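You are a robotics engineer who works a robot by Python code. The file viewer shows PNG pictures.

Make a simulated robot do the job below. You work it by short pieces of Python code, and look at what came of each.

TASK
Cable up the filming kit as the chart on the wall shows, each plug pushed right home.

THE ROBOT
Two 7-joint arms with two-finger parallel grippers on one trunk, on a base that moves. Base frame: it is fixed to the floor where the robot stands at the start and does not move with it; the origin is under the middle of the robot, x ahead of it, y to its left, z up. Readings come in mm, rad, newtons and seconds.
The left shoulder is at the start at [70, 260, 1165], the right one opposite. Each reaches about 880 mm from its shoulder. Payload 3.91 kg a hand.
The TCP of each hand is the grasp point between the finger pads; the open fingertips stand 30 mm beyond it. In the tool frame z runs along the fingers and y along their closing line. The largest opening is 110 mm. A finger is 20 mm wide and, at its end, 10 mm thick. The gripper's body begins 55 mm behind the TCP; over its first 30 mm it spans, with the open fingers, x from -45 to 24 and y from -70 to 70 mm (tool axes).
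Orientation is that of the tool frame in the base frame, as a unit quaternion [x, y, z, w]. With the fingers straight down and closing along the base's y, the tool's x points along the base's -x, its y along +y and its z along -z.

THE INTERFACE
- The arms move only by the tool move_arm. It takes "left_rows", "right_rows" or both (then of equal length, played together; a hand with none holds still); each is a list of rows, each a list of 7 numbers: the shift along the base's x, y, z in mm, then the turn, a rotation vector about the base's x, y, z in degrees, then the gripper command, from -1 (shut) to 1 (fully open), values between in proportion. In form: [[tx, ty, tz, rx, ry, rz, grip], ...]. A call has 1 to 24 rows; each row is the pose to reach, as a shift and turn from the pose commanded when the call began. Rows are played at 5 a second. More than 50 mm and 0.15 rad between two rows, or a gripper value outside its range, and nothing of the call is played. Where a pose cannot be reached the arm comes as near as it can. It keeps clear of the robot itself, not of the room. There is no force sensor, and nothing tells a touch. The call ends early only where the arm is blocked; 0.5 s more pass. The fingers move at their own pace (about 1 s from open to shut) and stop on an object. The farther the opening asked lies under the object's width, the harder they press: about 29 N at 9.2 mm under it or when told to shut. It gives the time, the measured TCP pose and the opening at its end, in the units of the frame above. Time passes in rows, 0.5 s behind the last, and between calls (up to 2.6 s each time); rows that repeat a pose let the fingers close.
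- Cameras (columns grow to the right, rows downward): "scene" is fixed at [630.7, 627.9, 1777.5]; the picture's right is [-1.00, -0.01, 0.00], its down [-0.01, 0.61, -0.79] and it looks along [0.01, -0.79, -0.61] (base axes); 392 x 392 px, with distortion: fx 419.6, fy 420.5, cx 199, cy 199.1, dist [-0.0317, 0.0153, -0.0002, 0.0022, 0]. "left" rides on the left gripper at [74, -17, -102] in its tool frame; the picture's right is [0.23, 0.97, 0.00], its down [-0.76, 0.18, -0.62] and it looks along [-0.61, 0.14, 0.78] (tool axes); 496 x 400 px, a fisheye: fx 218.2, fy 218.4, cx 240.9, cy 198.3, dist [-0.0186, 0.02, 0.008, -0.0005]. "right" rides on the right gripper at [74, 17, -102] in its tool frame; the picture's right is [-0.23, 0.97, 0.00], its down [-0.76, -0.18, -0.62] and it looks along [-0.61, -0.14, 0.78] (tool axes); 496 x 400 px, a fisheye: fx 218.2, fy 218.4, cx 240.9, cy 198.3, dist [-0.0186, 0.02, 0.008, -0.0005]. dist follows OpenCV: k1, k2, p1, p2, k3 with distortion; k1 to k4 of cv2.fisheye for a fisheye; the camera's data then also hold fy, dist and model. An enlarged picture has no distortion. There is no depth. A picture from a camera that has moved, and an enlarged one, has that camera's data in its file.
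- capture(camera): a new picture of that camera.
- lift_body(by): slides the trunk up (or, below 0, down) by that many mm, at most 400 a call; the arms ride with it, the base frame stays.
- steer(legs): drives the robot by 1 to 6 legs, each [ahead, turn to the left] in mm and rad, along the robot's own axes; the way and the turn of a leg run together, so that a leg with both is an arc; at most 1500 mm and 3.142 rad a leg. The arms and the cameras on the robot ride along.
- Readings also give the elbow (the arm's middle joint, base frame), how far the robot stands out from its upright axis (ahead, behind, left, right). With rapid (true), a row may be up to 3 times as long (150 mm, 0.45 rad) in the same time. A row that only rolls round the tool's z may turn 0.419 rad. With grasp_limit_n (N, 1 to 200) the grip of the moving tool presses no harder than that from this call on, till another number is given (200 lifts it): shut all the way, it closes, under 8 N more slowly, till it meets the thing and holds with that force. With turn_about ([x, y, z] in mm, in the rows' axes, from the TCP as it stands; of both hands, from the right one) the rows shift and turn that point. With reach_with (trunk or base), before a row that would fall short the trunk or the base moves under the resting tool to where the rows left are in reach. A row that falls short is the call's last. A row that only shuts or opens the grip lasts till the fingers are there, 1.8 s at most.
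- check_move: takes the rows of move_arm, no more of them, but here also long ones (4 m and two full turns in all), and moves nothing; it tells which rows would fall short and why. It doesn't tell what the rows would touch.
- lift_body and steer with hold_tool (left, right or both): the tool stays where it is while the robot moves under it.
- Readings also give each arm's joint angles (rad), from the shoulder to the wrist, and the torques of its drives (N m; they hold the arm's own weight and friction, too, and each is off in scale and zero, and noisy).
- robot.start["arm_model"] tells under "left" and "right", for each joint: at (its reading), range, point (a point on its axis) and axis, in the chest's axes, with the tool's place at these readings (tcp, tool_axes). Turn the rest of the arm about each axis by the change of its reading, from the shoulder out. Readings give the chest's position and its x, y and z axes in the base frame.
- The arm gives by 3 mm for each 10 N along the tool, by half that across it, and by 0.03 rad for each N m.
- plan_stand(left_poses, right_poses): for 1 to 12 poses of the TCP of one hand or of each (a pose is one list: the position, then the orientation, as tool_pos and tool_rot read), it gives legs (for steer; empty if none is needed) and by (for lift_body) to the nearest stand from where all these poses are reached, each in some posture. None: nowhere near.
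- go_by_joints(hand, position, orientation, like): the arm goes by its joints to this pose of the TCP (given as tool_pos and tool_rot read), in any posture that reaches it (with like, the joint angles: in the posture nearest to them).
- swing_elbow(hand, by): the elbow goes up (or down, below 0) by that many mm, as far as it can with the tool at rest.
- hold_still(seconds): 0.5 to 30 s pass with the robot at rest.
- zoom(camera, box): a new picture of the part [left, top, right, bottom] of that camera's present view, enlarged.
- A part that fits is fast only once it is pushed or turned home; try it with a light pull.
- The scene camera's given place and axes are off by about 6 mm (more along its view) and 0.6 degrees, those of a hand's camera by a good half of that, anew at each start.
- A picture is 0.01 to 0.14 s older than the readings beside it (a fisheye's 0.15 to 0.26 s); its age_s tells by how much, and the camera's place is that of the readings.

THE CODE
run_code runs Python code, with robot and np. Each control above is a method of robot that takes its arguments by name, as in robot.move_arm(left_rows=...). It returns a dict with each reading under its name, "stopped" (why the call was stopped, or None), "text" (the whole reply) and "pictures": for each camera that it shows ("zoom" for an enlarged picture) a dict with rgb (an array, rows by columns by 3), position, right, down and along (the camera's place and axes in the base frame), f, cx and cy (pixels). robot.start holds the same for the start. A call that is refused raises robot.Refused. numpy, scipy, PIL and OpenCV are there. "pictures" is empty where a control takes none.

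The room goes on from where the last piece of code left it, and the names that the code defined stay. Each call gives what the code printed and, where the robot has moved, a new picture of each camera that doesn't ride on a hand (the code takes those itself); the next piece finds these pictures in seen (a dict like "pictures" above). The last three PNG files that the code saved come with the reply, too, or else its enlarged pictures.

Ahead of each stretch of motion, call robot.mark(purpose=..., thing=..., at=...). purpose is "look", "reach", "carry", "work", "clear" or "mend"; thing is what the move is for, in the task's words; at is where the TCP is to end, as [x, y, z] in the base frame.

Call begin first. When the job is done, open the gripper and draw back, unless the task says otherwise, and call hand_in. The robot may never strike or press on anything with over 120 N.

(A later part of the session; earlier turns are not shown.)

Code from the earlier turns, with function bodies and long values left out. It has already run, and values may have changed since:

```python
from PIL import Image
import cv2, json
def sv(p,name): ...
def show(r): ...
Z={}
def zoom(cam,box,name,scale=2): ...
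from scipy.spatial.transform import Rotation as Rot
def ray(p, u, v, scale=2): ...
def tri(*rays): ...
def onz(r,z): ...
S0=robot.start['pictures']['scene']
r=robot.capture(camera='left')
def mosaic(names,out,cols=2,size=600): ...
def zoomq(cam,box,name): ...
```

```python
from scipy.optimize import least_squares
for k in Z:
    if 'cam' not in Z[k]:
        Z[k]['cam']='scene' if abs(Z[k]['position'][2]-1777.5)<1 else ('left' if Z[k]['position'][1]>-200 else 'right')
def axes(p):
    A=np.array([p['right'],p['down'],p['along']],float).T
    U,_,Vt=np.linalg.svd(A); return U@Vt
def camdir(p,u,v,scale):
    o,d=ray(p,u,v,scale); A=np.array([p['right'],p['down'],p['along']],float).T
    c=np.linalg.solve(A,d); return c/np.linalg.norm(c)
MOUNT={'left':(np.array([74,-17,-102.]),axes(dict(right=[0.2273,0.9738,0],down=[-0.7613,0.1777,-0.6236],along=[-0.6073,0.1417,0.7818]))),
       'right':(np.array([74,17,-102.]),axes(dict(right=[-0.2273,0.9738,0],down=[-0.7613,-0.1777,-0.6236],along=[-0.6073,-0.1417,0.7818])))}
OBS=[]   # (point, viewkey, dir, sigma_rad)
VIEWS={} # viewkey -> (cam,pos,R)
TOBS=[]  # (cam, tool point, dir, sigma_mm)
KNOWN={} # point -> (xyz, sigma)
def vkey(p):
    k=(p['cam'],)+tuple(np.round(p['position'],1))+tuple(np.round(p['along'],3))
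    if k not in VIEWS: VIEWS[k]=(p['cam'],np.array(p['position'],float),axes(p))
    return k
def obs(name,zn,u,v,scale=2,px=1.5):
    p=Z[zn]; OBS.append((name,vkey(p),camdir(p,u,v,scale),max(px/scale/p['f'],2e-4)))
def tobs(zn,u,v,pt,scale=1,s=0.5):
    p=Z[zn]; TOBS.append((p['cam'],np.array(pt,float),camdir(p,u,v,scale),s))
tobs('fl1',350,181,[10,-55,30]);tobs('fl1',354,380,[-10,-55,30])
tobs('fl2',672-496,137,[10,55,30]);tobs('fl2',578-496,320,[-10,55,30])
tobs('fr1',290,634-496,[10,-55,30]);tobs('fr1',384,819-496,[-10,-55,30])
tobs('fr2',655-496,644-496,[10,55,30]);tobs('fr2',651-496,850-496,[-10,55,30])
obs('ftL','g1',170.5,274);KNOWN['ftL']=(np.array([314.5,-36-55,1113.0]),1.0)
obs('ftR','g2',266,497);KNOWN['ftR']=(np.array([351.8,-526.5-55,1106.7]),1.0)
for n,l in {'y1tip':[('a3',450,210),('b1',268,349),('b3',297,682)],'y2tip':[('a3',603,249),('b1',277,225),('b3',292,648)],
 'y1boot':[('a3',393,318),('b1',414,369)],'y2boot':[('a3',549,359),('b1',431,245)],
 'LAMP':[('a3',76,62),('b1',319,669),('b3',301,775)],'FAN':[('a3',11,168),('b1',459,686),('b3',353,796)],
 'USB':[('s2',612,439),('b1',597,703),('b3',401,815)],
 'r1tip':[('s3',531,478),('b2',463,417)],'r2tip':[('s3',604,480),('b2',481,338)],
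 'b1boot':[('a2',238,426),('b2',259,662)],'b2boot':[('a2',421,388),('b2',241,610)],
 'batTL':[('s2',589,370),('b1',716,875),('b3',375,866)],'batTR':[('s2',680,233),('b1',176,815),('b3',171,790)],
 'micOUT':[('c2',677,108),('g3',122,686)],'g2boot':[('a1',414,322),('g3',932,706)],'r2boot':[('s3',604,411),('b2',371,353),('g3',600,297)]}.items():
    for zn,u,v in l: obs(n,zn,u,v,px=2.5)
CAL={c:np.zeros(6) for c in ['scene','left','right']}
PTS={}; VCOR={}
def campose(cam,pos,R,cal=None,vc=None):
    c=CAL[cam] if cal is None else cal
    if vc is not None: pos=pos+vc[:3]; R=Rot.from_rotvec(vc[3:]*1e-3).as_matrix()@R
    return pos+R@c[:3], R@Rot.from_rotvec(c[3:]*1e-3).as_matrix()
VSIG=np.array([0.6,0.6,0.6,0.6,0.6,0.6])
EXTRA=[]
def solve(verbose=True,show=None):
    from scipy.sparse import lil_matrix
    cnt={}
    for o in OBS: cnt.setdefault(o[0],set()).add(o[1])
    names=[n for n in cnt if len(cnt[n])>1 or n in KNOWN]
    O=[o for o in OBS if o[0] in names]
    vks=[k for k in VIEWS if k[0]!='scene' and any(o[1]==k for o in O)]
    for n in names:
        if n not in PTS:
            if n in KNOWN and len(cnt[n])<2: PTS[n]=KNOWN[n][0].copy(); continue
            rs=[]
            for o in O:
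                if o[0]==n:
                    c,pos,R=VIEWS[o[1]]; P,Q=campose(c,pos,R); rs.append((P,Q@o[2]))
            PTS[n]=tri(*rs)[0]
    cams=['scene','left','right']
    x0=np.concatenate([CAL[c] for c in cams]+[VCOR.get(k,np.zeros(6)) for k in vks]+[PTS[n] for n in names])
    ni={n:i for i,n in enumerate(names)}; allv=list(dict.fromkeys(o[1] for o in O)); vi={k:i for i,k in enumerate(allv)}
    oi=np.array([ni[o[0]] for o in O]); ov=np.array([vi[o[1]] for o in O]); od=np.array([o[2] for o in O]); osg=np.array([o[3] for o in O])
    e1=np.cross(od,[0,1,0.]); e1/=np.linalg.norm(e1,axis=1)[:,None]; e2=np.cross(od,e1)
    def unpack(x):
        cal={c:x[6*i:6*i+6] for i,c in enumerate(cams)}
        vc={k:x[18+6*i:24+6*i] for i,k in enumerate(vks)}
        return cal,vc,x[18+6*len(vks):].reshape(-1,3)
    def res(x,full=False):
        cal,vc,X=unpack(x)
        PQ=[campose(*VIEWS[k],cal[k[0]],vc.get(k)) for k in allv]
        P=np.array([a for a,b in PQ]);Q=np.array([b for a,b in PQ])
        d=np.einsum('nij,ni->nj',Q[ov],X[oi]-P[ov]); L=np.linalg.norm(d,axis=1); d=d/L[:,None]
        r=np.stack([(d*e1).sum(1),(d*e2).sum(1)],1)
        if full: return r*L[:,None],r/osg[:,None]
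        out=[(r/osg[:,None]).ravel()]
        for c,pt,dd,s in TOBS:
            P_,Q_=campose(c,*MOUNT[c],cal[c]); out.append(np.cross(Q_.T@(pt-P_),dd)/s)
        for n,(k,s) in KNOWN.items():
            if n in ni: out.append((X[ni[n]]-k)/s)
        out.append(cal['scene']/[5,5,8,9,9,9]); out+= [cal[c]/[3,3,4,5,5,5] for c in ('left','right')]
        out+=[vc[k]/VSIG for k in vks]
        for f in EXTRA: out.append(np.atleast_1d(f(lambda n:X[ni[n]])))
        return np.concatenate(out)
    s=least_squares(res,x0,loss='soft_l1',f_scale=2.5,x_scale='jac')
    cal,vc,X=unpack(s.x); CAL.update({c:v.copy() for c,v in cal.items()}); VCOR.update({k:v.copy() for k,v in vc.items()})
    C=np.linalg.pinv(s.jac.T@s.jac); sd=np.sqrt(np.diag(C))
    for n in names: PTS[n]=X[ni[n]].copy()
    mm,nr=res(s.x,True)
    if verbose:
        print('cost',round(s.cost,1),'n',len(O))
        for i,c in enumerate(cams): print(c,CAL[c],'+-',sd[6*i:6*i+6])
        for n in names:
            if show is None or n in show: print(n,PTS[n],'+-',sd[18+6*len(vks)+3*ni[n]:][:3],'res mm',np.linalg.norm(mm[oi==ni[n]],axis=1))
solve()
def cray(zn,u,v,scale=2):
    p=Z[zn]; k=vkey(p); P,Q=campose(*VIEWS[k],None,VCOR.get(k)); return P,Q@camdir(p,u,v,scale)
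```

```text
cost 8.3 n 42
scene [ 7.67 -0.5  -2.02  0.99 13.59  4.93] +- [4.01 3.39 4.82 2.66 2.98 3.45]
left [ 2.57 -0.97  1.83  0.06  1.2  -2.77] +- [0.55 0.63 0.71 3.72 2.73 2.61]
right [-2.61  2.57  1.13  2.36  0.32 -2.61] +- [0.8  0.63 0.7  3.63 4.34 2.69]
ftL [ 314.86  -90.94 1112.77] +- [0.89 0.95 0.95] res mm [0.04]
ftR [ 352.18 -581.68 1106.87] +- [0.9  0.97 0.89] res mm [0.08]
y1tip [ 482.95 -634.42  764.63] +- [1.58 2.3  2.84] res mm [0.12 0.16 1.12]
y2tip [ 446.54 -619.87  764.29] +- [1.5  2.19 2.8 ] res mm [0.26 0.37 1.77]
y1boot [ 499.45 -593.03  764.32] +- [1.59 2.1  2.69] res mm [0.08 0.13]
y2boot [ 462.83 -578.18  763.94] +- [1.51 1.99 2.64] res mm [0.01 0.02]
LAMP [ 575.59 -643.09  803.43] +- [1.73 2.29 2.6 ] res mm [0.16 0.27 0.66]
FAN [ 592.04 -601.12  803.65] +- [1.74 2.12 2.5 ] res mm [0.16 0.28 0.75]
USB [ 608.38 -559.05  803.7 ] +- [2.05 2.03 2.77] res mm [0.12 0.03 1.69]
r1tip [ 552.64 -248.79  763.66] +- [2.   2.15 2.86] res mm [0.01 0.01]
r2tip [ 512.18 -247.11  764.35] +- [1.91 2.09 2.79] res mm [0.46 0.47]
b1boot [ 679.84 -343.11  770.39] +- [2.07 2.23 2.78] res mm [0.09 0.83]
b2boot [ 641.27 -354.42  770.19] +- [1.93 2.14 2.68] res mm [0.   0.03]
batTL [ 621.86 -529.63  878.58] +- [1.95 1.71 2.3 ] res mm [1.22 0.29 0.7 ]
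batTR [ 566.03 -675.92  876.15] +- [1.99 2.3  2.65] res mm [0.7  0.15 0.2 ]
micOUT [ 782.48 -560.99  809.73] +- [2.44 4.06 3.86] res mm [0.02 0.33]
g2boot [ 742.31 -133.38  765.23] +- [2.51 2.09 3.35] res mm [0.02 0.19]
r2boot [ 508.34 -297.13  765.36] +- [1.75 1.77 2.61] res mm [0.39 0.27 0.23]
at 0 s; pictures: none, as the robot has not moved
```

```python
S0['cam']='scene'; Z['S0']=S0
ZT=759.0
for n,(u,v) in dict(fl=(223,363),bl=(42,318),fr=(267,187),br=(144,168)).items():
    print(n,onz(cray('S0',u,v,1),ZT))
for n,(zn,u,v) in dict(monIN=('c1',382,519),monOUT=('c1',497,318),VIDEO=('c2',245,621),POWER=('c2',314,505),MIC=('c2',382,392),PHONES=('c2',446,283),micPH=('c2',609,226),micOUT=('c2',677,108)).items():
    print(n,onz(cray(zn,u,v),810),onz(cray(zn,u,v),830))
print('light base corner',onz(cray('c3',80,600),ZT))
L=onz(cray('c3',80,600),ZT)
def onvert(r,P):
    o,d=r; s=np.dot(P[:2]-o[:2],d[:2])/np.dot(d[:2],d[:2]); return o+s*d
Lt=onvert(cray('c3',58,297),L); print(Lt)
for u,v in [(176,118),(518,168),(416,348)]: print(onz(cray('c3',u,v),Lt[2]))
print('bat back',onz(cray('s2',329,313),877),onz(cray('s2',435,177),877))
for n,(zn,u,v,z) in dict(g1tip=('a1',161,510,766),g1boot=('a1',201,313,766),g2tip=('a1',378,525,766),b1tip=('a2',191,275,772),b2tip=('a2',371,238,772),r1boot=('s3',533,411,764)).items():
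    print(n,onz(cray(zn,u,v),z))
# top view
p=zoomq('scene',[30,140,270,380],'all')
P,Q=campose(*VIEWS[vkey(p)])
def topview(p,z,name,x0=300,x1=1150,y0=-1000,y1=50,s=1.0):
    k=vkey(p);P,Q=campose(*VIEWS[k],None,VCOR.get(k))
    xs=np.arange(x1,x0,-1/s); ys=np.arange(y1,y0,-1/s)
    X,Y=np.meshgrid(xs,ys,indexing='ij'); W=np.stack([X,Y,np.full_like(X,z)],-1)-P
    c=W@Q; u=p['f']*c[...,0]/c[...,2]+p['cx']; v=p['f']*c[...,1]/c[...,2]+p['cy']
    im=cv2.remap(np.asarray(p['rgb']).astype(np.uint8),u.astype(np.float32),v.astype(np.float32),cv2.INTER_CUBIC)
    for x in range(int(np.ceil(x0/100))*100,x1,100):
        cv2.line(im,(0,int((x1-x)*s)),(im.shape[1],int((x1-x)*s)),(255,255,255),1); cv2.putText(im,str(x),(2,int((x1-x)*s)-3),0,0.45,(255,255,0),1)
    for y in range(int(np.ceil(y0/100))*100,y1,100):
        cv2.line(im,(int((y1-y)*s),0),(int((y1-y)*s),im.shape[0]),(255,255,255),1); cv2.putText(im,str(y),(int((y1-y)*s)+2,12),0,0.45,(255,255,0),1)
    Image.fromarray(im).save(name)
topview(p,762,'top.png')
```

```text
fl [554.3  13.6 759. ]
bl [1077.98 -126.86  759.  ]
fr [ 334.25 -783.21  759.  ]
br [ 859.55 -923.8   759.  ]
monIN [ 893.35 -160.06  810.  ] [ 887.77 -143.77  830.  ]
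monOUT [ 879.93 -208.55  810.  ] [ 874.63 -191.26  830.  ]
VIDEO [ 852.82 -403.01  810.  ] [ 848.08 -381.71  830.  ]
POWER [ 843.59 -436.33  810.  ] [ 839.03 -414.35  830.  ]
MIC [ 834.09 -470.03  810.  ] [ 829.74 -447.34  830.  ]
PHONES [ 824.92 -503.73  810.  ] [ 820.75 -480.36  830.  ]
micPH [ 793.23 -521.96  810.  ] [ 789.72 -498.21  830.  ]
micOUT [ 782.43 -560.63  810.  ] [ 779.14 -536.07  830.  ]
light base corner [ 803.66 -813.53  759.  ]
[ 803.59 -813.53  845.99]
[ 781.7  -893.64  845.99]
[ 697.69 -871.19  845.99]
[ 718.62 -792.24  845.99]
bat back [ 778.88 -588.35  877.  ] [ 722.61 -736.52  877.  ]
g1tip [785.03 -91.42 766.  ]
g1boot [ 782.32 -134.77  766.  ]
g2tip [745.23 -88.28 766.  ]
b1tip [ 691.38 -386.29  772.  ]
b2tip [ 652.67 -397.75  772.  ]
r1boot [ 549.49 -298.71  764.  ]
at 0 s; pictures: top.png
```

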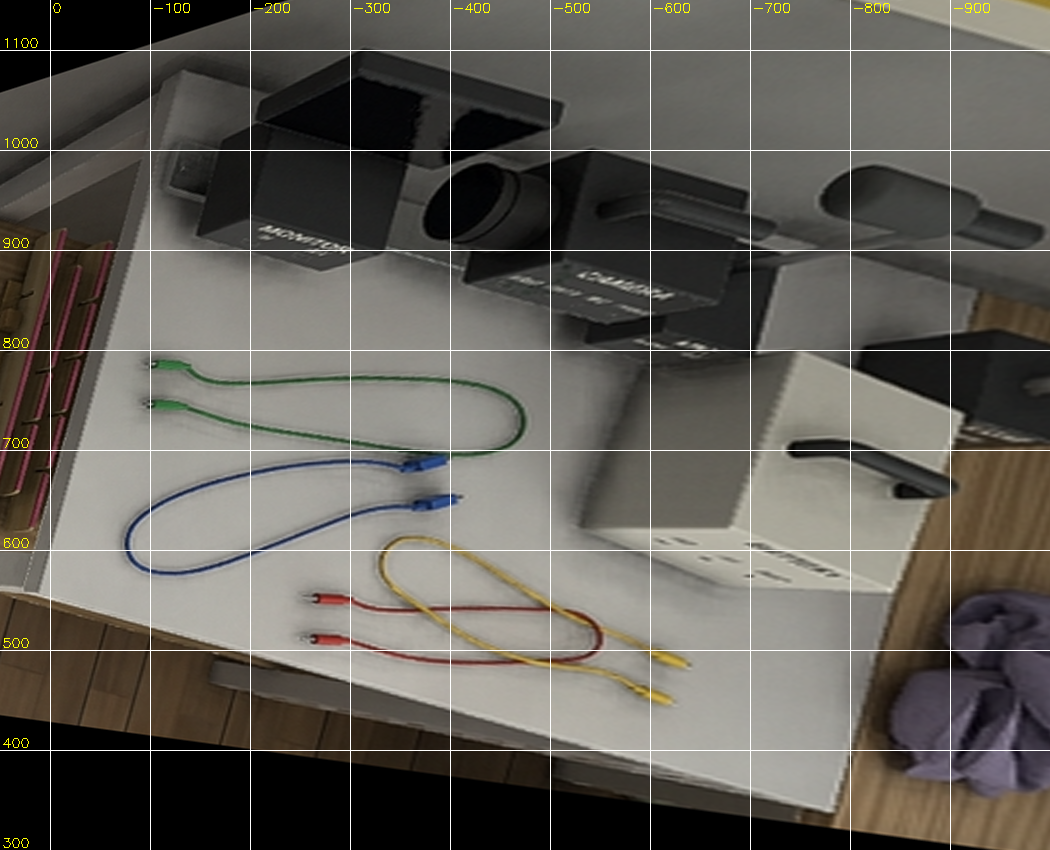

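```python
AM=robot.start['arm_model']
def fk(hand,q,jac=False):
    m=AM[hand]; R=np.eye(3); T=np.zeros(3); ax=[];pt=[]
    for i in range(7):
        a=R@np.array(m['axis'][i]); a/=np.linalg.norm(a); p=R@np.array(m['point'][i])+T
        ax.append(a);pt.append(p)
        Ri=Rot.from_rotvec(a*(q[i]-m['at'][i])).as_matrix()
        R=Ri@R; T=Ri@(T-p)+p
    P=R@np.array(m['tcp'])+T; Q=R@np.array(m['tool_axes']).T
    if jac:
        J=np.array([np.r_[np.cross(a,P-p),a*200] for a,p in zip(ax,pt)]).T
        return P,Q,J,pt
    return P,Q
def ik(hand,P,Q,q0,it=40,null=0.15):
    rg=np.array(AM[hand]['range']); mid=rg.mean(1); half=(rg[:,1]-rg[:,0])/2; q=np.array(q0,float)
    for k in range(it):
        p,r,J,pt=fk(hand,q,True)
        e=np.r_[P-p,Rot.from_matrix(Q@r.T).as_rotvec()*200]
        Ji=J.T@np.linalg.inv(J@J.T+25*np.eye(6))
        g=-((q-mid)/half)**5*null if k<it-6 else np.zeros(7)
        dq=Ji@e+(np.eye(7)-np.linalg.pinv(J)@J)@g
        dq*=min(1,0.3/np.abs(dq).max()) if np.abs(dq).max()>0 else 1
        q=np.clip(q+dq,rg[:,0]+.01,rg[:,1]-.01)
    p,r,J,pt=fk(hand,q,True)
    return q,np.linalg.norm(np.r_[P-p,Rot.from_matrix(Q@r.T).as_rotvec()*200]),np.min(np.minimum(q-rg[:,0],rg[:,1]-q)),pt[3]
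R0=np.diag([-1.,1,-1])
def ori(yaw,tilt=0,lean=0):
    # yaw: plug heading; tilt: fingers forward; lean: hand leans to the left about the plug axis
    return (Rot.from_euler('z',yaw,degrees=True)*Rot.from_euler('x',-lean,degrees=True)*Rot.from_euler('y',-tilt,degrees=True)).as_matrix()@R0
print(ori(0,20),ori(0,0,20))
YT=-15.2; N=np.array([np.cos(np.radians(YT)),np.sin(np.radians(YT)),0]); TT=np.array([-N[1],N[0],0]); UP=np.array([0,0,1.])
def nt(n,t,z): return n*N+t*TT+z*UP
def tont(P): return np.array([P@N,P@TT,P[2]])
seqs={'left':[((686,-365,790),-75,20,0),((833,-398,835),-15,20,0),((647,-376,790),-75,20,0),((873,-155,835),-15,20,0),((551,-275,790),87,20,0),((814,-465,835),-15,20,0),((510,-275,790),87,20,0),((762,-548,835),-15,20,20),((784,-112,790),87,20,0),((823,-431,835),-15,20,0),((744,-110,790),87,20,0),((588,-551,828),-21,20,0)],
'right':[((491,-612,790),-112,20,0),((675,-823,820),-15,30,0),((455,-598,790),-112,20,0),((556,-635,828),-21,20,0)]}
from scipy.spatial.transform import Slerp
def study(n,t,hd,zc,verbose=True):
    B=nt(n,t,zc); RB=Rot.from_euler('z',hd,degrees=True).as_matrix()
    for h in seqs:
        q=np.array(AM[h]['at']); P,Q=fk(h,q)
        for pos,y,ti,le in seqs[h]:
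            P1=RB.T@(np.array(pos)-B); Q1=RB.T@ori(y,ti,le); sl=Slerp([0,1],Rot.from_matrix([Q,Q1])); worst=0
            for s in np.linspace(0,1,7)[1:]:
                q,e,mg,el=ik(h,P+(P1-P)*s,sl(s).as_matrix(),q,20); worst=max(worst,e)
            P,Q=P1,Q1
            print(h,pos,'err %.0f/%.0f margin %.2f'%(e,worst,mg),q,np.round(el))
study(215,-250,-15,1166)
zoomq('scene',[272,60,392,250],'k1');zoomq('right',[10,0,170,160],'k2');mosaic(['k1','k2'],'m.png',2,600)
```

```text
[[-0.94  0.    0.34]
 [ 0.    1.    0.  ]
 [-0.34  0.   -0.94]] [[-1.    0.    0.  ]
 [ 0.    0.94 -0.34]
 [ 0.   -0.34 -0.94]]
left (686, -365, 790) err 304/304 margin 0.01 [ 2.05 -0.21 -2.56  1.74  0.19  0.23 -2.99] [407. 166. 147.]
left (833, -398, 835) err 83/276 margin 0.01 [ 1.82 -0.16 -2.56  1.16 -0.48  0.29 -2.99] [435. 182.  67.]
left (647, -376, 790) err 273/273 margin 0.01 [ 2.05 -0.25 -2.56  1.83  0.14  0.09 -2.99] [404. 151. 144.]
left (873, -155, 835) err 198/259 margin 0.01 [ 1.97  0.32 -2.56  1.44 -0.31  0.24 -2.99] [417. 362. 117.]
left (551, -275, 790) err 0/58 margin 0.21 [ 1.65 -0.03 -2.19  1.92 -1.26  0.06 -1.04] [448. 225.  13.]
left (814, -465, 835) err 69/69 margin 0.01 [ 1.76 -0.31 -2.56  0.98 -0.54  0.37 -2.99] [424. 130.  42.]
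left (510, -275, 790) err 0/0 margin 0.21 [ 1.64 -0.08 -2.18  2.02 -1.25  0.03 -0.89] [445. 205.   9.]
left (762, -548, 835) err 1/1 margin 0.01 [ 1.73 -0.26 -2.52  1.07 -0.34  0.19 -2.99] [430. 146.  34.]
left (784, -112, 790) err 0/0 margin 0.15 [ 1.6   0.39 -2.18  1.28 -1.32  0.04 -2.03] [430. 380.  -7.]
left (823, -431, 835) err 74/74 margin 0.01 [ 1.8  -0.23 -2.56  1.08 -0.51  0.32 -2.99] [431. 157.  56.]
left (744, -110, 790) err 0/2 margin 0.15 [ 1.63  0.44 -2.19  1.5  -1.31 -0.01 -1.87] [424. 397.   2.]
left (588, -551, 828) err 16/16 margin 0.01 [ 1.71 -0.39 -2.11  1.37 -1.05 -0.11 -2.99] [409.  92.  31.]
right (491, -612, 790) err 400/400 margin 0.01 [-1.14  2.56  0.82  2.19 -1.34 -0.19  2.99] [ 377. -450.  117.]
right (675, -823, 820) err 84/341 margin 0.01 [-1.14  2.56  0.43  1.59 -0.32 -0.21  2.59] [ 375. -458.  109.]
right (455, -598, 790) err 418/418 margin 0.01 [-1.14  2.56  0.88  2.29 -1.38 -0.15  2.99] [ 377. -449.  119.]
right (556, -635, 828) err 124/372 margin 0.01 [-1.14  2.56  0.85  2.17 -1.   -0.48  2.99] [ 377. -450.  118.]
at 0 s; pictures: m.png
```

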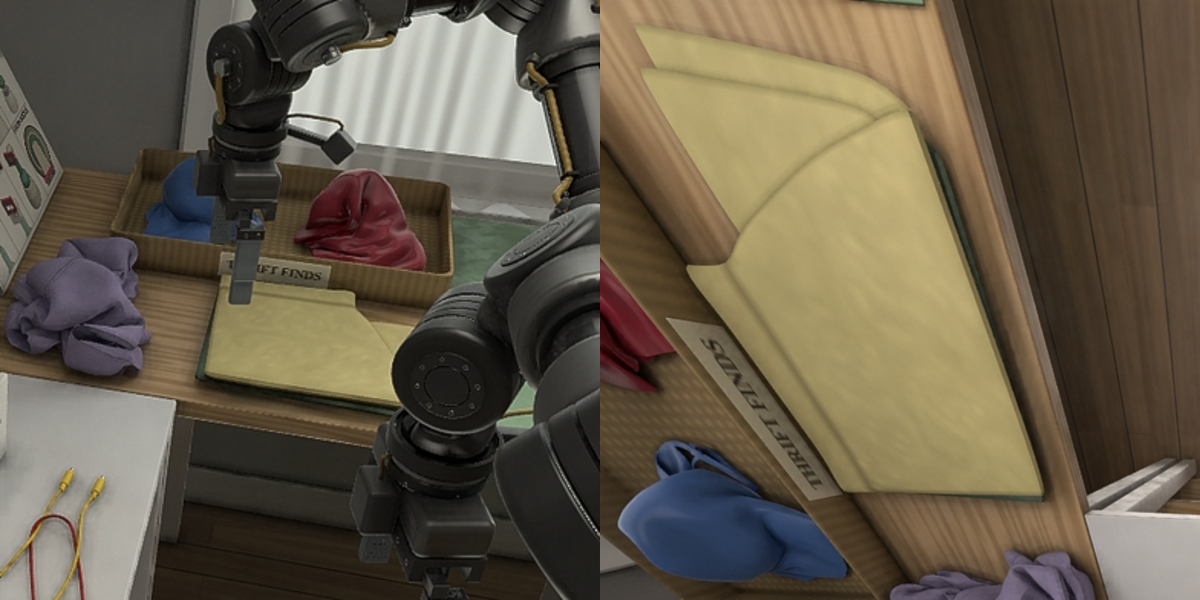

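```python
R0=np.diag([1.,-1,-1])
print(ori(0,40))
def tcp(g,y,ti,le=0): return tuple(np.array(g,float)-ori(y,ti,le)@np.array([0,0,27.]))
def S(g,y,ti=40,le=0): return (tcp(g,y,ti,le),y,ti,le)
seqs={'left':[S((650,-330,900),-15),S((647,-376,765),-75),S((873,-155,812),-15),S((686,-365,765),-75),S((833,-398,812),-15),S((510,-275,765),87,25),S((762,-555,810),-15,25,38),S((551,-275,765),87),S((814,-465,812),-15),S((784,-112,765),87),S((823,-431,812),-15),S((744,-110,765),87),S((588,-551,804),-21)],
'right':[S((500,-600,950),-15),S((491,-612,765),-112),S((675,-823,800),-15),S((455,-598,765),-112),S((556,-635,804),-21)]}
def study(n,t,hd,zc,q0=None):
    B=nt(n,t,zc); RB=Rot.from_euler('z',hd,degrees=True).as_matrix()
    for h in seqs:
        q=np.array(AM[h]['at']); P,Q=fk(h,q)
        # first turn the hand round by its roll joint
        q[6]+= np.pi if h=='left' else -np.pi
        P,Q=fk(h,q)
        for pos,y,ti,le in seqs[h]:
            P1=RB.T@(np.array(pos)-B); Q1=RB.T@ori(y,ti,le); sl=Slerp([0,1],Rot.from_matrix([Q,Q1])); worst=0
            for s in np.linspace(0,1,9)[1:]:
                q,e,mg,el=ik(h,P+(P1-P)*s,sl(s).as_matrix(),q,14); worst=max(worst,e)
            P,Q=P1,Q1
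            print(h,np.round(pos),'err %.0f/%.0f margin %.2f'%(e,worst,mg),q,np.round(el))
study(190,-230,-15,1166)
def pose(s): return list(map(float,s[0]))+list(map(float,Rot.from_matrix(ori(*s[1:])).as_quat()))
print(robot.plan_stand(left_poses=[pose(s) for s in seqs['left'][1:]],right_poses=[pose(s) for s in seqs['right'][1:]])['text'])
```

```text
[[ 0.77  0.    0.64]
 [ 0.   -1.    0.  ]
 [ 0.64  0.   -0.77]]
left [ 633. -326.  921.] err 0/0 margin 0.22 [ 1.95 -0.03 -2.18  2.16 -1.25 -0.59  0.62] [427. 225. 123.]
left [ 643. -359.  786.] err 0/0 margin 0.70 [ 1.17  0.54 -1.62  1.82 -0.64 -0.43 -1.68] [ 383.  427. -136.]
left [ 856. -151.  833.] err 0/0 margin 0.59 [ 1.16  0.74 -1.31  1.55 -0.88 -0.71 -1.14] [ 347.  494. -113.]
left [ 682. -348.  786.] err 0/0 margin 0.72 [ 1.08  0.55 -1.42  1.69 -0.75 -0.36 -1.82] [ 371.  431. -156.]
left [ 816. -394.  833.] err 0/0 margin 0.46 [ 1.17  0.16 -1.24  1.21 -1.01 -0.98 -1.02] [ 421.  292. -140.]
left [ 509. -286.  789.] err 177/177 margin 0.01 [ 0.43 -0.03 -0.88  1.95  0.09 -2.   -0.64] [ 247.  225. -334.]
left [ 755. -537.  829.] err 0/122 margin 0.16 [ 0.78 -0.24 -0.26  1.01 -0.77 -0.98 -1.81] [ 348.  162. -239.]
left [ 550. -292.  786.] err 187/187 margin 0.01 [ 0.58 -0.07 -0.97  1.65  0.06 -2.   -0.65] [ 290.  208. -305.]
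left [ 797. -461.  833.] err 0/147 margin 0.36 [ 0.92 -0.04 -0.87  1.15 -0.54 -1.29 -1.76] [ 382.  222. -213.]
left [ 783. -129.  786.] err 36/36 margin 0.01 [ 0.77  0.22 -0.69  1.18  0.   -2.   -1.07] [ 347.  325. -251.]
left [ 806. -427.  833.] err 0/21 margin 0.43 [ 0.9   0.03 -0.82  1.23 -0.64 -1.29 -1.71] [ 380.  250. -219.]
left [ 743. -127.  786.] err 67/67 margin 0.01 [ 0.69  0.26 -0.69  1.38  0.01 -2.   -1.03] [ 323.  337. -272.]
left [ 572. -545.  825.] err 0/67 margin 0.21 [ 0.72 -0.2  -1.18  1.52 -0.32 -1.66 -1.72] [ 320.  159. -267.]
right [ 483. -596.  971.] err 167/167 margin 0.01 [-1.1   2.56  0.88  2.5  -1.46 -0.77  1.02] [ 371. -449.  132.]
right [ 498. -596.  786.] err 422/661 margin 0.01 [-1.14  2.56  0.7   2.35  1.45 -2.   -0.82] [ 377. -452.  114.]
right [ 658. -819.  821.] err 501/501 margin 0.01 [-1.14  2.25  1.04  2.36  1.46 -1.56 -2.99] [ 313. -536.   94.]
right [ 462. -582.  786.] err 401/416 margin 0.01 [-1.14  2.56  0.63  2.45  1.46 -2.   -0.69] [ 376. -454.  113.]
right [ 540. -629.  825.] err 254/373 margin 0.01 [-1.14  2.56  0.37  2.45  1.46 -1.62 -2.04] [ 374. -460.  108.]
legs: [[0.0, -1.107], [335.4, 0.0], [0.0, 0.845]]
by: -100.0
at 0 s; pictures: scene
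```

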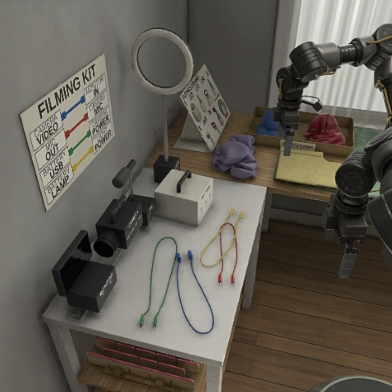

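```python
import time
def fkf(hand,q):
    m=MD[hand]; R=np.eye(3); T=np.zeros(3); J=np.zeros((6,7)); pts=np.zeros((7,3)); axs=np.zeros((7,3))
    for i in range(7):
        a=R@m['axis'][i]; p=R@m['point'][i]+T; axs[i]=a; pts[i]=p
        th=q[i]-m['at'][i]; K=np.array([[0,-a[2],a[1]],[a[2],0,-a[0]],[-a[1],a[0],0]])
        Ri=np.eye(3)+np.sin(th)*K+(1-np.cos(th))*K@K
        R=Ri@R; T=Ri@(T-p)+p
    P=R@m['tcp']+T; Q=R@m['tool_axes'].T
    J[:3]=np.cross(axs,P-pts).T; J[3:]=axs.T*200
    return P,Q,J,pts
MD={h:{k:np.array(v,float) for k,v in AM[h].items()} for h in AM}
for h in MD: MD[h]['axis']/=np.linalg.norm(MD[h]['axis'],axis=1)[:,None]
def fk(hand,q,jac=False):
    r=fkf(hand,q); return r if jac else r[:2]
def best(h,s,B,RB,nst=6):
    P1=RB.T@(np.array(s[0])-B); Q1=RB.T@ori(*s[1:]); out=[]; sg=1 if h=='left' else -1
    rng=np.random.default_rng(0)
    for k in range(nst):
        q0=np.array([rng.uniform(0.3,2),rng.uniform(0,1.2),-sg*rng.uniform(0,2),1.5,rng.uniform(-1,1),rng.uniform(-1,1),rng.uniform(-2,2)])
        q,e,mg,el=ik(h,P1,Q1,q0,36,0.3)
        if e<2: out.append((mg,q,el))
    out.sort(key=lambda a:-a[0]); return out
t0=time.time()
B=nt(215,-250,1130);RB=Rot.from_euler('z',-15,degrees=True).as_matrix()
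poses=dict(b2=S((647,-376,765),-75),b1=S((686,-365,765),-75),IN=S((873,-155,812),-15),VIDEO=S((833,-398,812),-15),r2=S((510,-275,765),87,25),OUT=S((762,-555,810),-15,25,38),r1=S((551,-275,765),87),MIC=S((814,-465,812),-15),g1=S((784,-112,765),87),POWER=S((823,-431,812),-15),g2=S((744,-110,765),87),USB=S((588,-551,804),-21),y1=S((491,-612,765),-112),LIGHT=S((675,-823,800),-15),y2=S((455,-598,765),-112),LAMP=S((556,-635,804),-21))
for n,s in poses.items():
    for h in ('left','right'):
        o=best(h,s,B,RB)
        print(n,h,('%.2f'%o[0][0],o[0][1],np.round(o[0][2])) if o else None)
print(time.time()-t0)
```

```text
b2 left ('0.54', array([ 1.07,  0.61, -1.37,  1.98, -0.87, -0.5 , -1.63]), array([ 361.,  451., -151.]))
b2 right None
b1 left ('0.64', array([ 1.16,  0.64, -1.47,  1.87, -0.78, -0.37, -1.68]), array([ 367.,  461., -125.]))
b1 right None
IN left ('0.64', array([ 1.48,  0.83, -1.75,  1.72, -0.82, -0.6 , -0.87]), array([347., 519., -29.]))
IN right None
VIDEO left ('0.45', array([ 0.79,  0.05, -0.5 ,  1.45, -0.99, -1.46, -1.66]), array([ 359.,  265., -246.]))
VIDEO right ('0.20', array([ 1.28, -0.2 , -1.3 ,  0.92, -1.09, -0.99, -0.86]), array([ 422., -157.,  -97.]))
r2 left ('0.20', array([ 1.74, -0.16, -2.16,  2.  , -1.27,  0.2 ,  2.27]), array([437., 175.,  44.]))
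r2 right ('0.37', array([ 1.49, -0.03, -1.86,  1.89, -0.88, -0.2 , -1.52]), array([ 445., -219.,  -38.]))
OUT left ('0.55', array([ 1.34,  0.15, -1.56,  1.29, -0.68, -0.3 , -0.49]), array([439., 286., -85.]))
OUT right None
r1 left ('0.07', array([ 1.71, -0.33, -2.32,  1.66, -1.38,  0.43,  2.02]), array([420., 116.,  29.]))
r1 right ('0.56', array([ 1.21,  0.16, -1.59,  1.78, -0.87, -0.18, -1.92]), array([ 424., -291., -133.]))
MIC left ('0.37', array([ 0.84, -0.03, -0.68,  1.37, -0.68, -1.47, -1.79]), array([ 366.,  229., -235.]))
MIC right ('0.35', array([ 1.51, -0.05, -1.77,  1.2 , -1.11, -0.65, -0.4 ]), array([ 445., -212.,  -30.]))
g1 left None
g1 right None
POWER left ('0.41', array([ 0.81,  0.01, -0.59,  1.42, -0.85, -1.47, -1.71]), array([ 362.,  248., -242.]))
POWER right ('0.29', array([ 1.33, -0.11, -1.41,  1.05, -1.17, -0.91, -0.69]), array([ 433., -189.,  -85.]))
g2 left ('0.02', array([ 1.67,  0.11, -2.44,  1.36, -1.45,  0.17,  1.37]), array([449., 281.,  16.]))
g2 right None
USB left ('0.19', array([ 0.78, -0.14, -1.37,  1.71,  0.3 , -1.81, -2.14]), array([ 336.,  177., -258.]))
USB right ('0.14', array([ 1.82, -0.07, -2.33,  2.23, -1.33, -0.74,  0.91]), array([ 439., -210.,   72.]))
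y1 left ('0.34', array([ 1.25, -0.06, -1.62,  1.5 , -0.82, -0.16, -1.88]), array([ 426.,  207., -121.]))
y1 right ('0.09', array([ 1.73, -0.14, -2.38,  1.8 , -1.37,  0.26,  1.91]), array([ 440., -185.,   37.]))
LIGHT left None
LIGHT right ('0.67', array([ 1.54,  0.93, -1.9 ,  1.75, -0.68, -0.56, -0.93]), array([ 320., -545.,  -18.]))
y2 left ('0.36', array([ 1.21, -0.05, -1.6 ,  1.63, -0.85, -0.27, -1.82]), array([ 421.,  212., -135.]))
y2 right ('0.11', array([ 1.73, -0.16, -2.36,  1.94, -1.36,  0.24,  2.06]), array([ 439., -177.,   36.]))
LAMP left ('0.03', array([ 0.78, -0.37, -1.31,  1.42,  0.01, -1.73, -1.9 ]), array([ 315.,   95., -238.]))
LAMP right ('0.14', array([ 1.8 ,  0.18, -2.41,  2.37, -1.33, -0.92,  0.8 ]), array([ 441., -308.,   64.]))
8.506425857543945
at 0 s; pictures: none, as the robot has not moved
```

```python
def mk(th): 
    return dict(b2=('left',S((647,-376,765),-75,th)),IN=('left',S((873,-155,812),-15,th)),VIDEO=('left',S((833,-398,812),-15,th)),r2=('right',S((510,-275,765),87,25)),OUT=('right',S((762,-555,810),-15,25,35)),MIC=('right',S((814,-465,812),-15,th)),g1=('right',S((784,-112,765),87,th)),POWER=('right',S((823,-431,812),-15,th)),USB=('right',S((588,-551,804),-21,th)),y1=('right',S((491,-612,765),-112,th)),LIGHT=('right',S((675,-823,800),-15,th)),y2=('right',S((455,-598,765),-112,th)),LAMP=('right',S((556,-635,804),-21,th)))
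t0=time.time()
print(list(mk(35)))
for (n,t,hd,zc) in [(215,-120,-15,1166),(215,-120,-15,1230),(215,-120,-15,1080),(215,-60,-15,1166),(180,-60,-15,1166),(180,-120,-5,1166),(215,-170,-5,1166),(215,0,-25,1166)]:
    B=nt(n,t,zc);RB=Rot.from_euler('z',hd,degrees=True).as_matrix(); row=[]
    for nm,(h,s) in mk(35).items():
        o=best(h,s,B,RB,5); row.append(o[0][0] if o else -1)
    print((n,t,hd,zc),np.array(row))
print(time.time()-t0)
```

```text
['b2', 'IN', 'VIDEO', 'r2', 'OUT', 'MIC', 'g1', 'POWER', 'USB', 'y1', 'LIGHT', 'y2', 'LAMP']
(215, -120, -15, 1166) [ 0.62  0.48  0.26  0.4   0.18  0.46 -1.    0.43  0.22  0.09  0.73  0.09  0.26]
(215, -120, -15, 1230) [ 0.61  0.62  0.27  0.51  0.21  0.59 -1.    0.56  0.33  0.08  0.88  0.08  0.4 ]
(215, -120, -15, 1080) [0.59 0.37 0.23 0.27 0.16 0.37 0.08 0.35 0.11 0.1  0.54 0.11 0.12]
(215, -60, -15, 1166) [ 0.46  0.42  0.12  0.26 -1.    0.51  0.22  0.48  0.27  0.07  0.79  0.07  0.32]
(180, -60, -15, 1166) [ 0.45  0.48  0.05 -1.    0.02  0.56  0.1   0.53  0.39  0.07  0.78  0.07  0.44]
(180, -120, -5, 1166) [ 0.38  0.57 -1.    0.36 -1.    0.47  0.26  0.44  0.21  0.06  0.8   0.07  0.24]
(215, -170, -5, 1166) [0.54 0.57 0.16 0.35 0.1  0.37 0.16 0.35 0.12 0.09 0.74 0.1  0.09]
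(215, 0, -25, 1166) [ 0.5   0.35  0.19 -1.    0.07  0.6   0.06  0.57  0.45  0.07  0.79  0.07  0.55]
23.243440628051758
at 0 s; pictures: none, as the robot has not moved
```

```python
t0=time.time()
print(list(mk(25)))
for (n,t,hd,zc) in [(215,-120,-15,1166),(215,-170,-15,1200),(215,-230,-15,1200),(230,-120,-15,1200)]:
  for h in ('left','right'):
    B=nt(n,t,zc);RB=Rot.from_euler('z',hd,degrees=True).as_matrix(); row=[]
    for nm,(_,s) in mk(25).items():
        o=best(h,s,B,RB,5); row.append(o[0][0] if o else -1)
    print((n,t,hd,zc),h[0],np.array(row))
print(time.time()-t0)
```

```text
['b2', 'IN', 'VIDEO', 'r2', 'OUT', 'MIC', 'g1', 'POWER', 'USB', 'y1', 'LIGHT', 'y2', 'LAMP']
(215, -120, -15, 1166) l [ 0.49  0.41  0.17 -1.    0.12 -1.    0.08  0.09 -1.   -1.   -1.   -1.   -1.  ]
(215, -120, -15, 1166) r [ 0.13 -1.    0.37  0.4   0.18  0.4  -1.    0.38  0.27  0.13  0.55  0.13  0.33]
(215, -170, -15, 1200) l [ 0.6   0.48  0.31  0.05  0.27  0.13  0.09  0.22 -1.   -1.   -1.   -1.   -1.  ]
(215, -170, -15, 1200) r [ 0.07 -1.    0.3   0.56  0.12  0.41 -1.    0.38  0.26  0.14  0.57  0.14  0.34]
(215, -230, -15, 1200) l [ 0.63  0.53  0.4   0.15  0.45  0.28  0.1   0.36  0.09  0.09 -1.    0.12 -1.  ]
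(215, -230, -15, 1200) r [-1.   -1.    0.11  0.44  0.07  0.32 -1.    0.22  0.24  0.15  0.51  0.15  0.27]
(230, -120, -15, 1200) l [ 0.5   0.44  0.19 -1.    0.14  0.02  0.09  0.11 -1.   -1.   -1.   -1.   -1.  ]
(230, -120, -15, 1200) r [ 0.11 -1.    0.39  0.43  0.17  0.42 -1.    0.4   0.28  0.13  0.61  0.12  0.35]
21.050572633743286
at 0 s; pictures: none, as the robot has not moved
```

```python
t0=time.time()
print(list(mk(25)))
for (n,t,hd,zc,th) in [(212,-140,-30,1166,30),(212,-140,-22,1166,30),(212,-140,5,1166,30),(212,-140,15,1166,30),(212,-140,5,1230,30),(212,-140,-40,1166,25),(212,-140,-15,1166,15)]:
    B=nt(n,t,zc);RB=Rot.from_euler('z',hd,degrees=True).as_matrix(); row=[]
    for nm,(h,s) in mk(th).items():
        o=best(h,s,B,RB,5); row.append(o[0][0] if o else -1)
    print((n,t,hd,zc,th),np.array(row))
print(time.time()-t0)
```

```text
['b2', 'IN', 'VIDEO', 'r2', 'OUT', 'MIC', 'g1', 'POWER', 'USB', 'y1', 'LIGHT', 'y2', 'LAMP']
(212, -140, -30, 1166, 30) [ 0.56  0.41  0.34  0.39 -1.    0.2  -1.    0.1   0.32  0.11  0.61  0.13  0.41]
(212, -140, -22, 1166, 30) [ 0.63  0.43  0.33  0.53 -1.    0.4  -1.    0.33  0.28  0.12  0.61  0.13  0.37]
(212, -140, 5, 1166, 30) [ 0.19  0.39 -1.    0.16 -1.    0.35  0.54  0.33  0.02  0.05  0.8   0.06  0.06]
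(212, -140, 15, 1166, 30) [-1.    0.06 -1.    0.04  0.01  0.33  0.7   0.3  -1.    0.13  0.75  0.05  0.02]
(212, -140, 5, 1230, 30) [ 0.18  0.36 -1.    0.32  0.01  0.46  0.48  0.42  0.18  0.07  0.94  0.07  0.21]
(212, -140, -40, 1166, 25) [ 0.44  0.37  0.28 -1.   -1.   -1.   -1.   -1.    0.36  0.13  0.35  0.14  0.43]
(212, -140, -15, 1166, 15) [ 0.4   0.36  0.12  0.44  0.15  0.34 -1.    0.33  0.29  0.17  0.4   0.17  0.34]
14.877469539642334
at 0 s; pictures: none, as the robot has not moved
```

```python
tgt=nt(212,-140,0); x0,y0,h0=1.0,0.0,0.001
d=tgt[:2]-[x0,y0]; a=np.arctan2(d[1],d[0])
robot.mark(purpose='reach',thing='blue cable plug',at=[645,-365,790])
r=robot.steer(legs=[[0,float(a-h0)],[float(np.linalg.norm(d)),0],[0,float(np.radians(-20)-a)]])
print(r['text']); LAST=r
for c in ('left','right'):
    p=robot.capture(camera=c)['pictures'][c]; p['cam']=c; Z[c+'1']=p; sv(p,c+'.png'); print(p['position'])
```

```text
time_s: 5.6
left_tool_pos: [449.7, -331.2, 1143.1]
left_tool_rot: [0.174, 0.985, 0.001, 0.001]
left_gripper_width: 109.8
left_joint angles: [2.353, -0.035, -1.503, 1.986, -1.215, 0.712, -2.529]
left_joint torques: [14.46, 7.86, 4.02, -6.56, 0.01, 0.22, -0.11]
left_elbow: [555.5, -104.6, 1434.0]
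right_tool_pos: [313.1, -805.3, 1135.4]
right_tool_rot: [0.175, 0.985, 0.0, 0.0]
right_gripper_width: 110.1
right_joint angles: [-0.016, 2.253, 0.134, 1.967, -1.365, 0.665, 2.091]
right_joint torques: [10.52, 19.81, 5.82, -2.34, 0.02, 0.01, 0.05]
right_elbow: [74.3, -745.3, 1403.9]
trunk travel left (down, up): [-675.0, 265.0]
robot x, y, heading: [166.9, -191.2, -0.352]
stands out: [417.0, 284.0, 323.0, 634.0]
chest position: [165.7, -190.4, 1164.5]
chest axes: [[0.9386, -0.345, 0.0001], [0.345, 0.9386, 0.001], [-0.0005, -0.0009, 1.0]]
[ 374.  -323.8 1244.4]
[ 248.9 -764.3 1238.8]
at 6 s; pictures: scene, left.png, right.png
```

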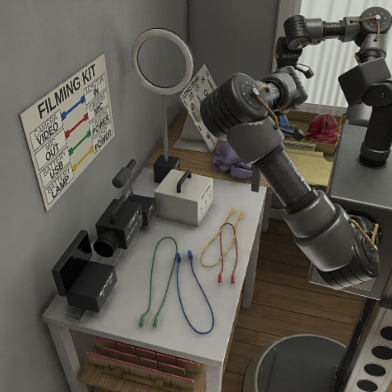

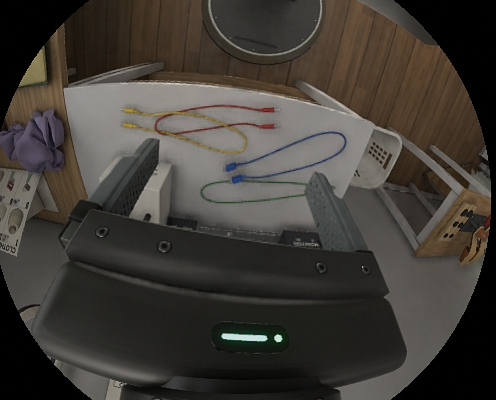

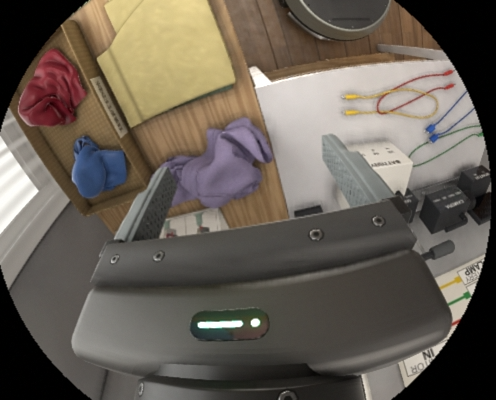

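```python
p=zoomq('left',[212,150,256,194],'l1a'); p=zoomq('left',[270,205,326,261],'l1b');p=zoomq('right',[418,185,470,237],'r1a');p=zoomq('left',[160,195,280,260],'l1c')
def big(n,s=2):
    im=Image.fromarray(np.asarray(Z[n]['rgb']).astype(np.uint8)); im.resize((im.width*s,im.height*s),Image.BICUBIC).save(n+'.png')
big('l1a');big('l1b');big('r1a')
print(Z['l1a']['position'],Z['r1a']['position'])
```

```text
[ 374.  -323.8 1244.4] [ 248.9 -764.3 1238.8]
at 6 s; pictures: l1a.png, l1b.png, r1a.png
```

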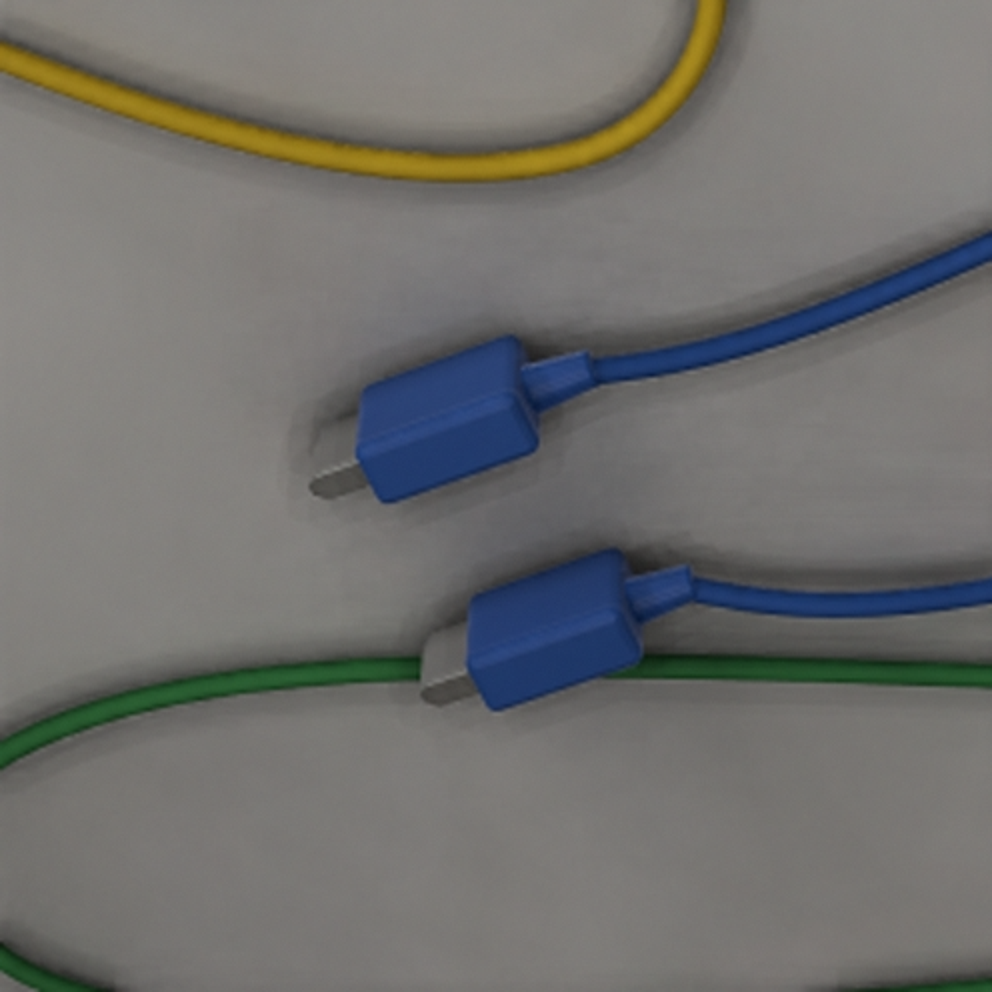

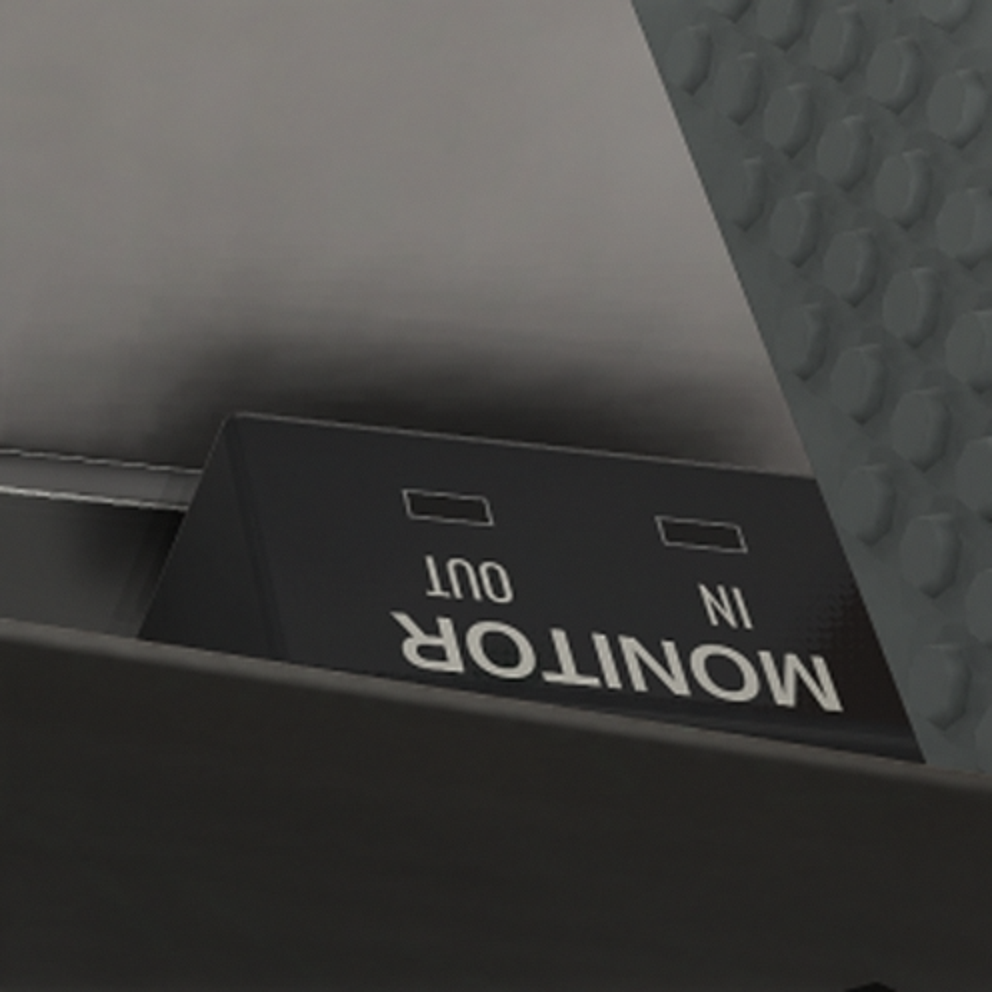

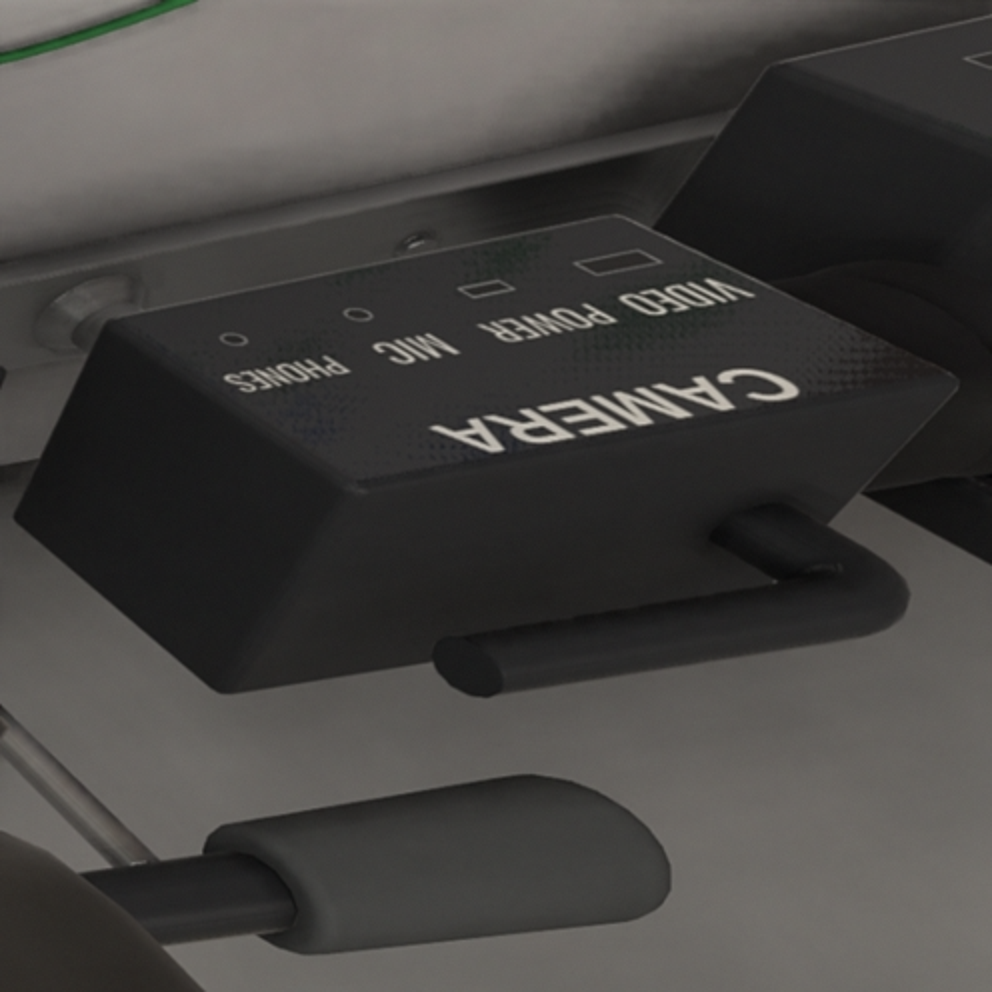

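```python
for n,l in {'monIN':[('c1',382,519.5),('l1b',701.5,534.5)],'monOUT':[('c1',497,319),('l1b',448,508)],
 'VIDEO':[('c2',245,621),('r1a',618.5,262.5)],'POWER':[('c2',314,505),('r1a',486,289.5)],'MIC':[('c2',382,392),('r1a',358,315)],'PHONES':[('c2',446,283),('r1a',233.5,339.5)],
 'camTL':[('c2',160,432),('r1a',955,378)],
 'b1boot':[('l1a',695,586)],'b2boot':[('l1a',596,371)]}.items():
    for zn,u,v in l: obs(n,zn,u,v,px=2.5 if n[0] in 'bc' else 1.5)
solve()
for n in ['monIN','monOUT','VIDEO','POWER','MIC','PHONES','micOUT','camTL','USB','FAN','LAMP']: print(n,tont(PTS[n]))
zoomq('left',[112,98,156,142],'l1d');zoomq('left',[245,97,289,141],'l1e');zoomq('right',[355,135,415,195],'r1b');zoomq('right',[335,80,379,124],'r1c')
mosaic(['l1d','l1e','r1b','r1c'],'m.png',2,496)
```

```text
cost 10.4 n 58
scene [ 7.12 -1.36 -2.02  0.42 14.01  5.8 ] +- [3.9  3.13 4.4  2.56 2.8  2.92]
left [ 2.47 -0.77  1.73  1.37  2.09 -3.22] +- [0.54 0.6  0.7  3.43 2.68 2.07]
right [-2.15  2.64  1.23  2.97 -2.82 -1.06] +- [0.6  0.6  0.69 3.35 3.08 1.89]
ftL [ 314.99  -90.98 1112.75] +- [0.89 0.94 0.94] res mm [0.05]
ftR [ 352.01 -581.59 1106.78] +- [0.86 0.96 0.87] res mm [0.04]
y1tip [ 482.67 -635.7   763.35] +- [1.39 1.67 2.56] res mm [0.09 0.11 1.85]
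y2tip [ 446.23 -621.    763.07] +- [1.33 1.57 2.51] res mm [0.23 0.29 2.44]
y1boot [ 499.24 -594.23  763.11] +- [1.4  1.51 2.42] res mm [0.06 0.11]
y2boot [ 462.59 -579.24  762.79] +- [1.33 1.41 2.36] res mm [0.01 0.02]
LAMP [ 575.43 -644.57  802.2 ] +- [1.52 1.72 2.4 ] res mm [0.14 0.25 0.5 ]
FAN [ 591.94 -602.52  802.47] +- [1.53 1.57 2.29] res mm [0.14 0.25 0.13]
USB [ 608.39 -560.43  802.55] +- [1.88 1.51 2.57] res mm [0.04 0.02 0.98]
r1tip [ 552.97 -249.83  762.62] +- [1.81 1.82 2.46] res mm [0.19 0.21]
r2tip [ 512.48 -248.03  763.37] +- [1.75 1.79 2.4 ] res mm [0.67 0.69]
b1boot [ 680.14 -345.48  768.22] +- [1.71 1.26 2.08] res mm [0.19 1.61 0.1 ]
b2boot [ 641.36 -355.92  768.69] +- [1.6  1.2  2.05] res mm [0.09 0.5  0.07]
batTL [ 621.9  -530.9   877.66] +- [1.82 1.32 2.16] res mm [1.13 0.28 0.36]
batTR [ 565.86 -677.36  875.1 ] +- [1.87 1.87 2.55] res mm [0.78 0.16 1.01]
micOUT [ 782.44 -561.17  809.7 ] +- [2.09 3.71 3.72] res mm [0.01 0.21]
g2boot [ 742.69 -133.87  764.83] +- [2.04 1.96 3.21] res mm [0.09 1.  ]
r2boot [ 508.61 -297.92  764.29] +- [1.61 1.49 2.24] res mm [0.43 0.16 0.44]
monIN [ 894.   -161.2   809.08] +- [2.34 1.76 2.11] res mm [0.02 0.03]
monOUT [ 880.47 -209.5   809.19] +- [2.27 1.64 2.11] res mm [0.03 0.03]
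VIDEO [ 840.97 -349.47  860.67] +- [2.04 2.24 2.05] res mm [0.   0.02]
POWER [ 832.26 -381.38  860.37] +- [2.   2.19 2.  ] res mm [0.01 0.12]
MIC [ 823.23 -413.33  860.33] +- [1.96 2.13 1.95] res mm [0.01 0.06]
PHONES [ 814.46 -445.23  860.3 ] +- [1.92 2.07 1.92] res mm [0.04 0.27]
camTL [ 847.72 -332.6   922.02] +- [2.06 2.41 2.09] res mm [0.07 0.61]
monIN [904.99  78.83 809.08]
monOUT [904.59  28.68 809.19]
VIDEO [ 903.17 -116.75  860.67]
POWER [ 903.14 -149.82  860.37]
MIC [ 902.8  -183.03  860.33]
PHONES [ 902.7  -216.11  860.3 ]
micOUT [ 902.2  -336.39  809.7 ]
camTL [905.27 -98.7  922.02]
USB [ 734.04 -381.31  802.55]
FAN [ 729.21 -426.25  802.47]
LAMP [ 724.3  -471.15  802.2 ]
at 6 s; pictures: m.png
```

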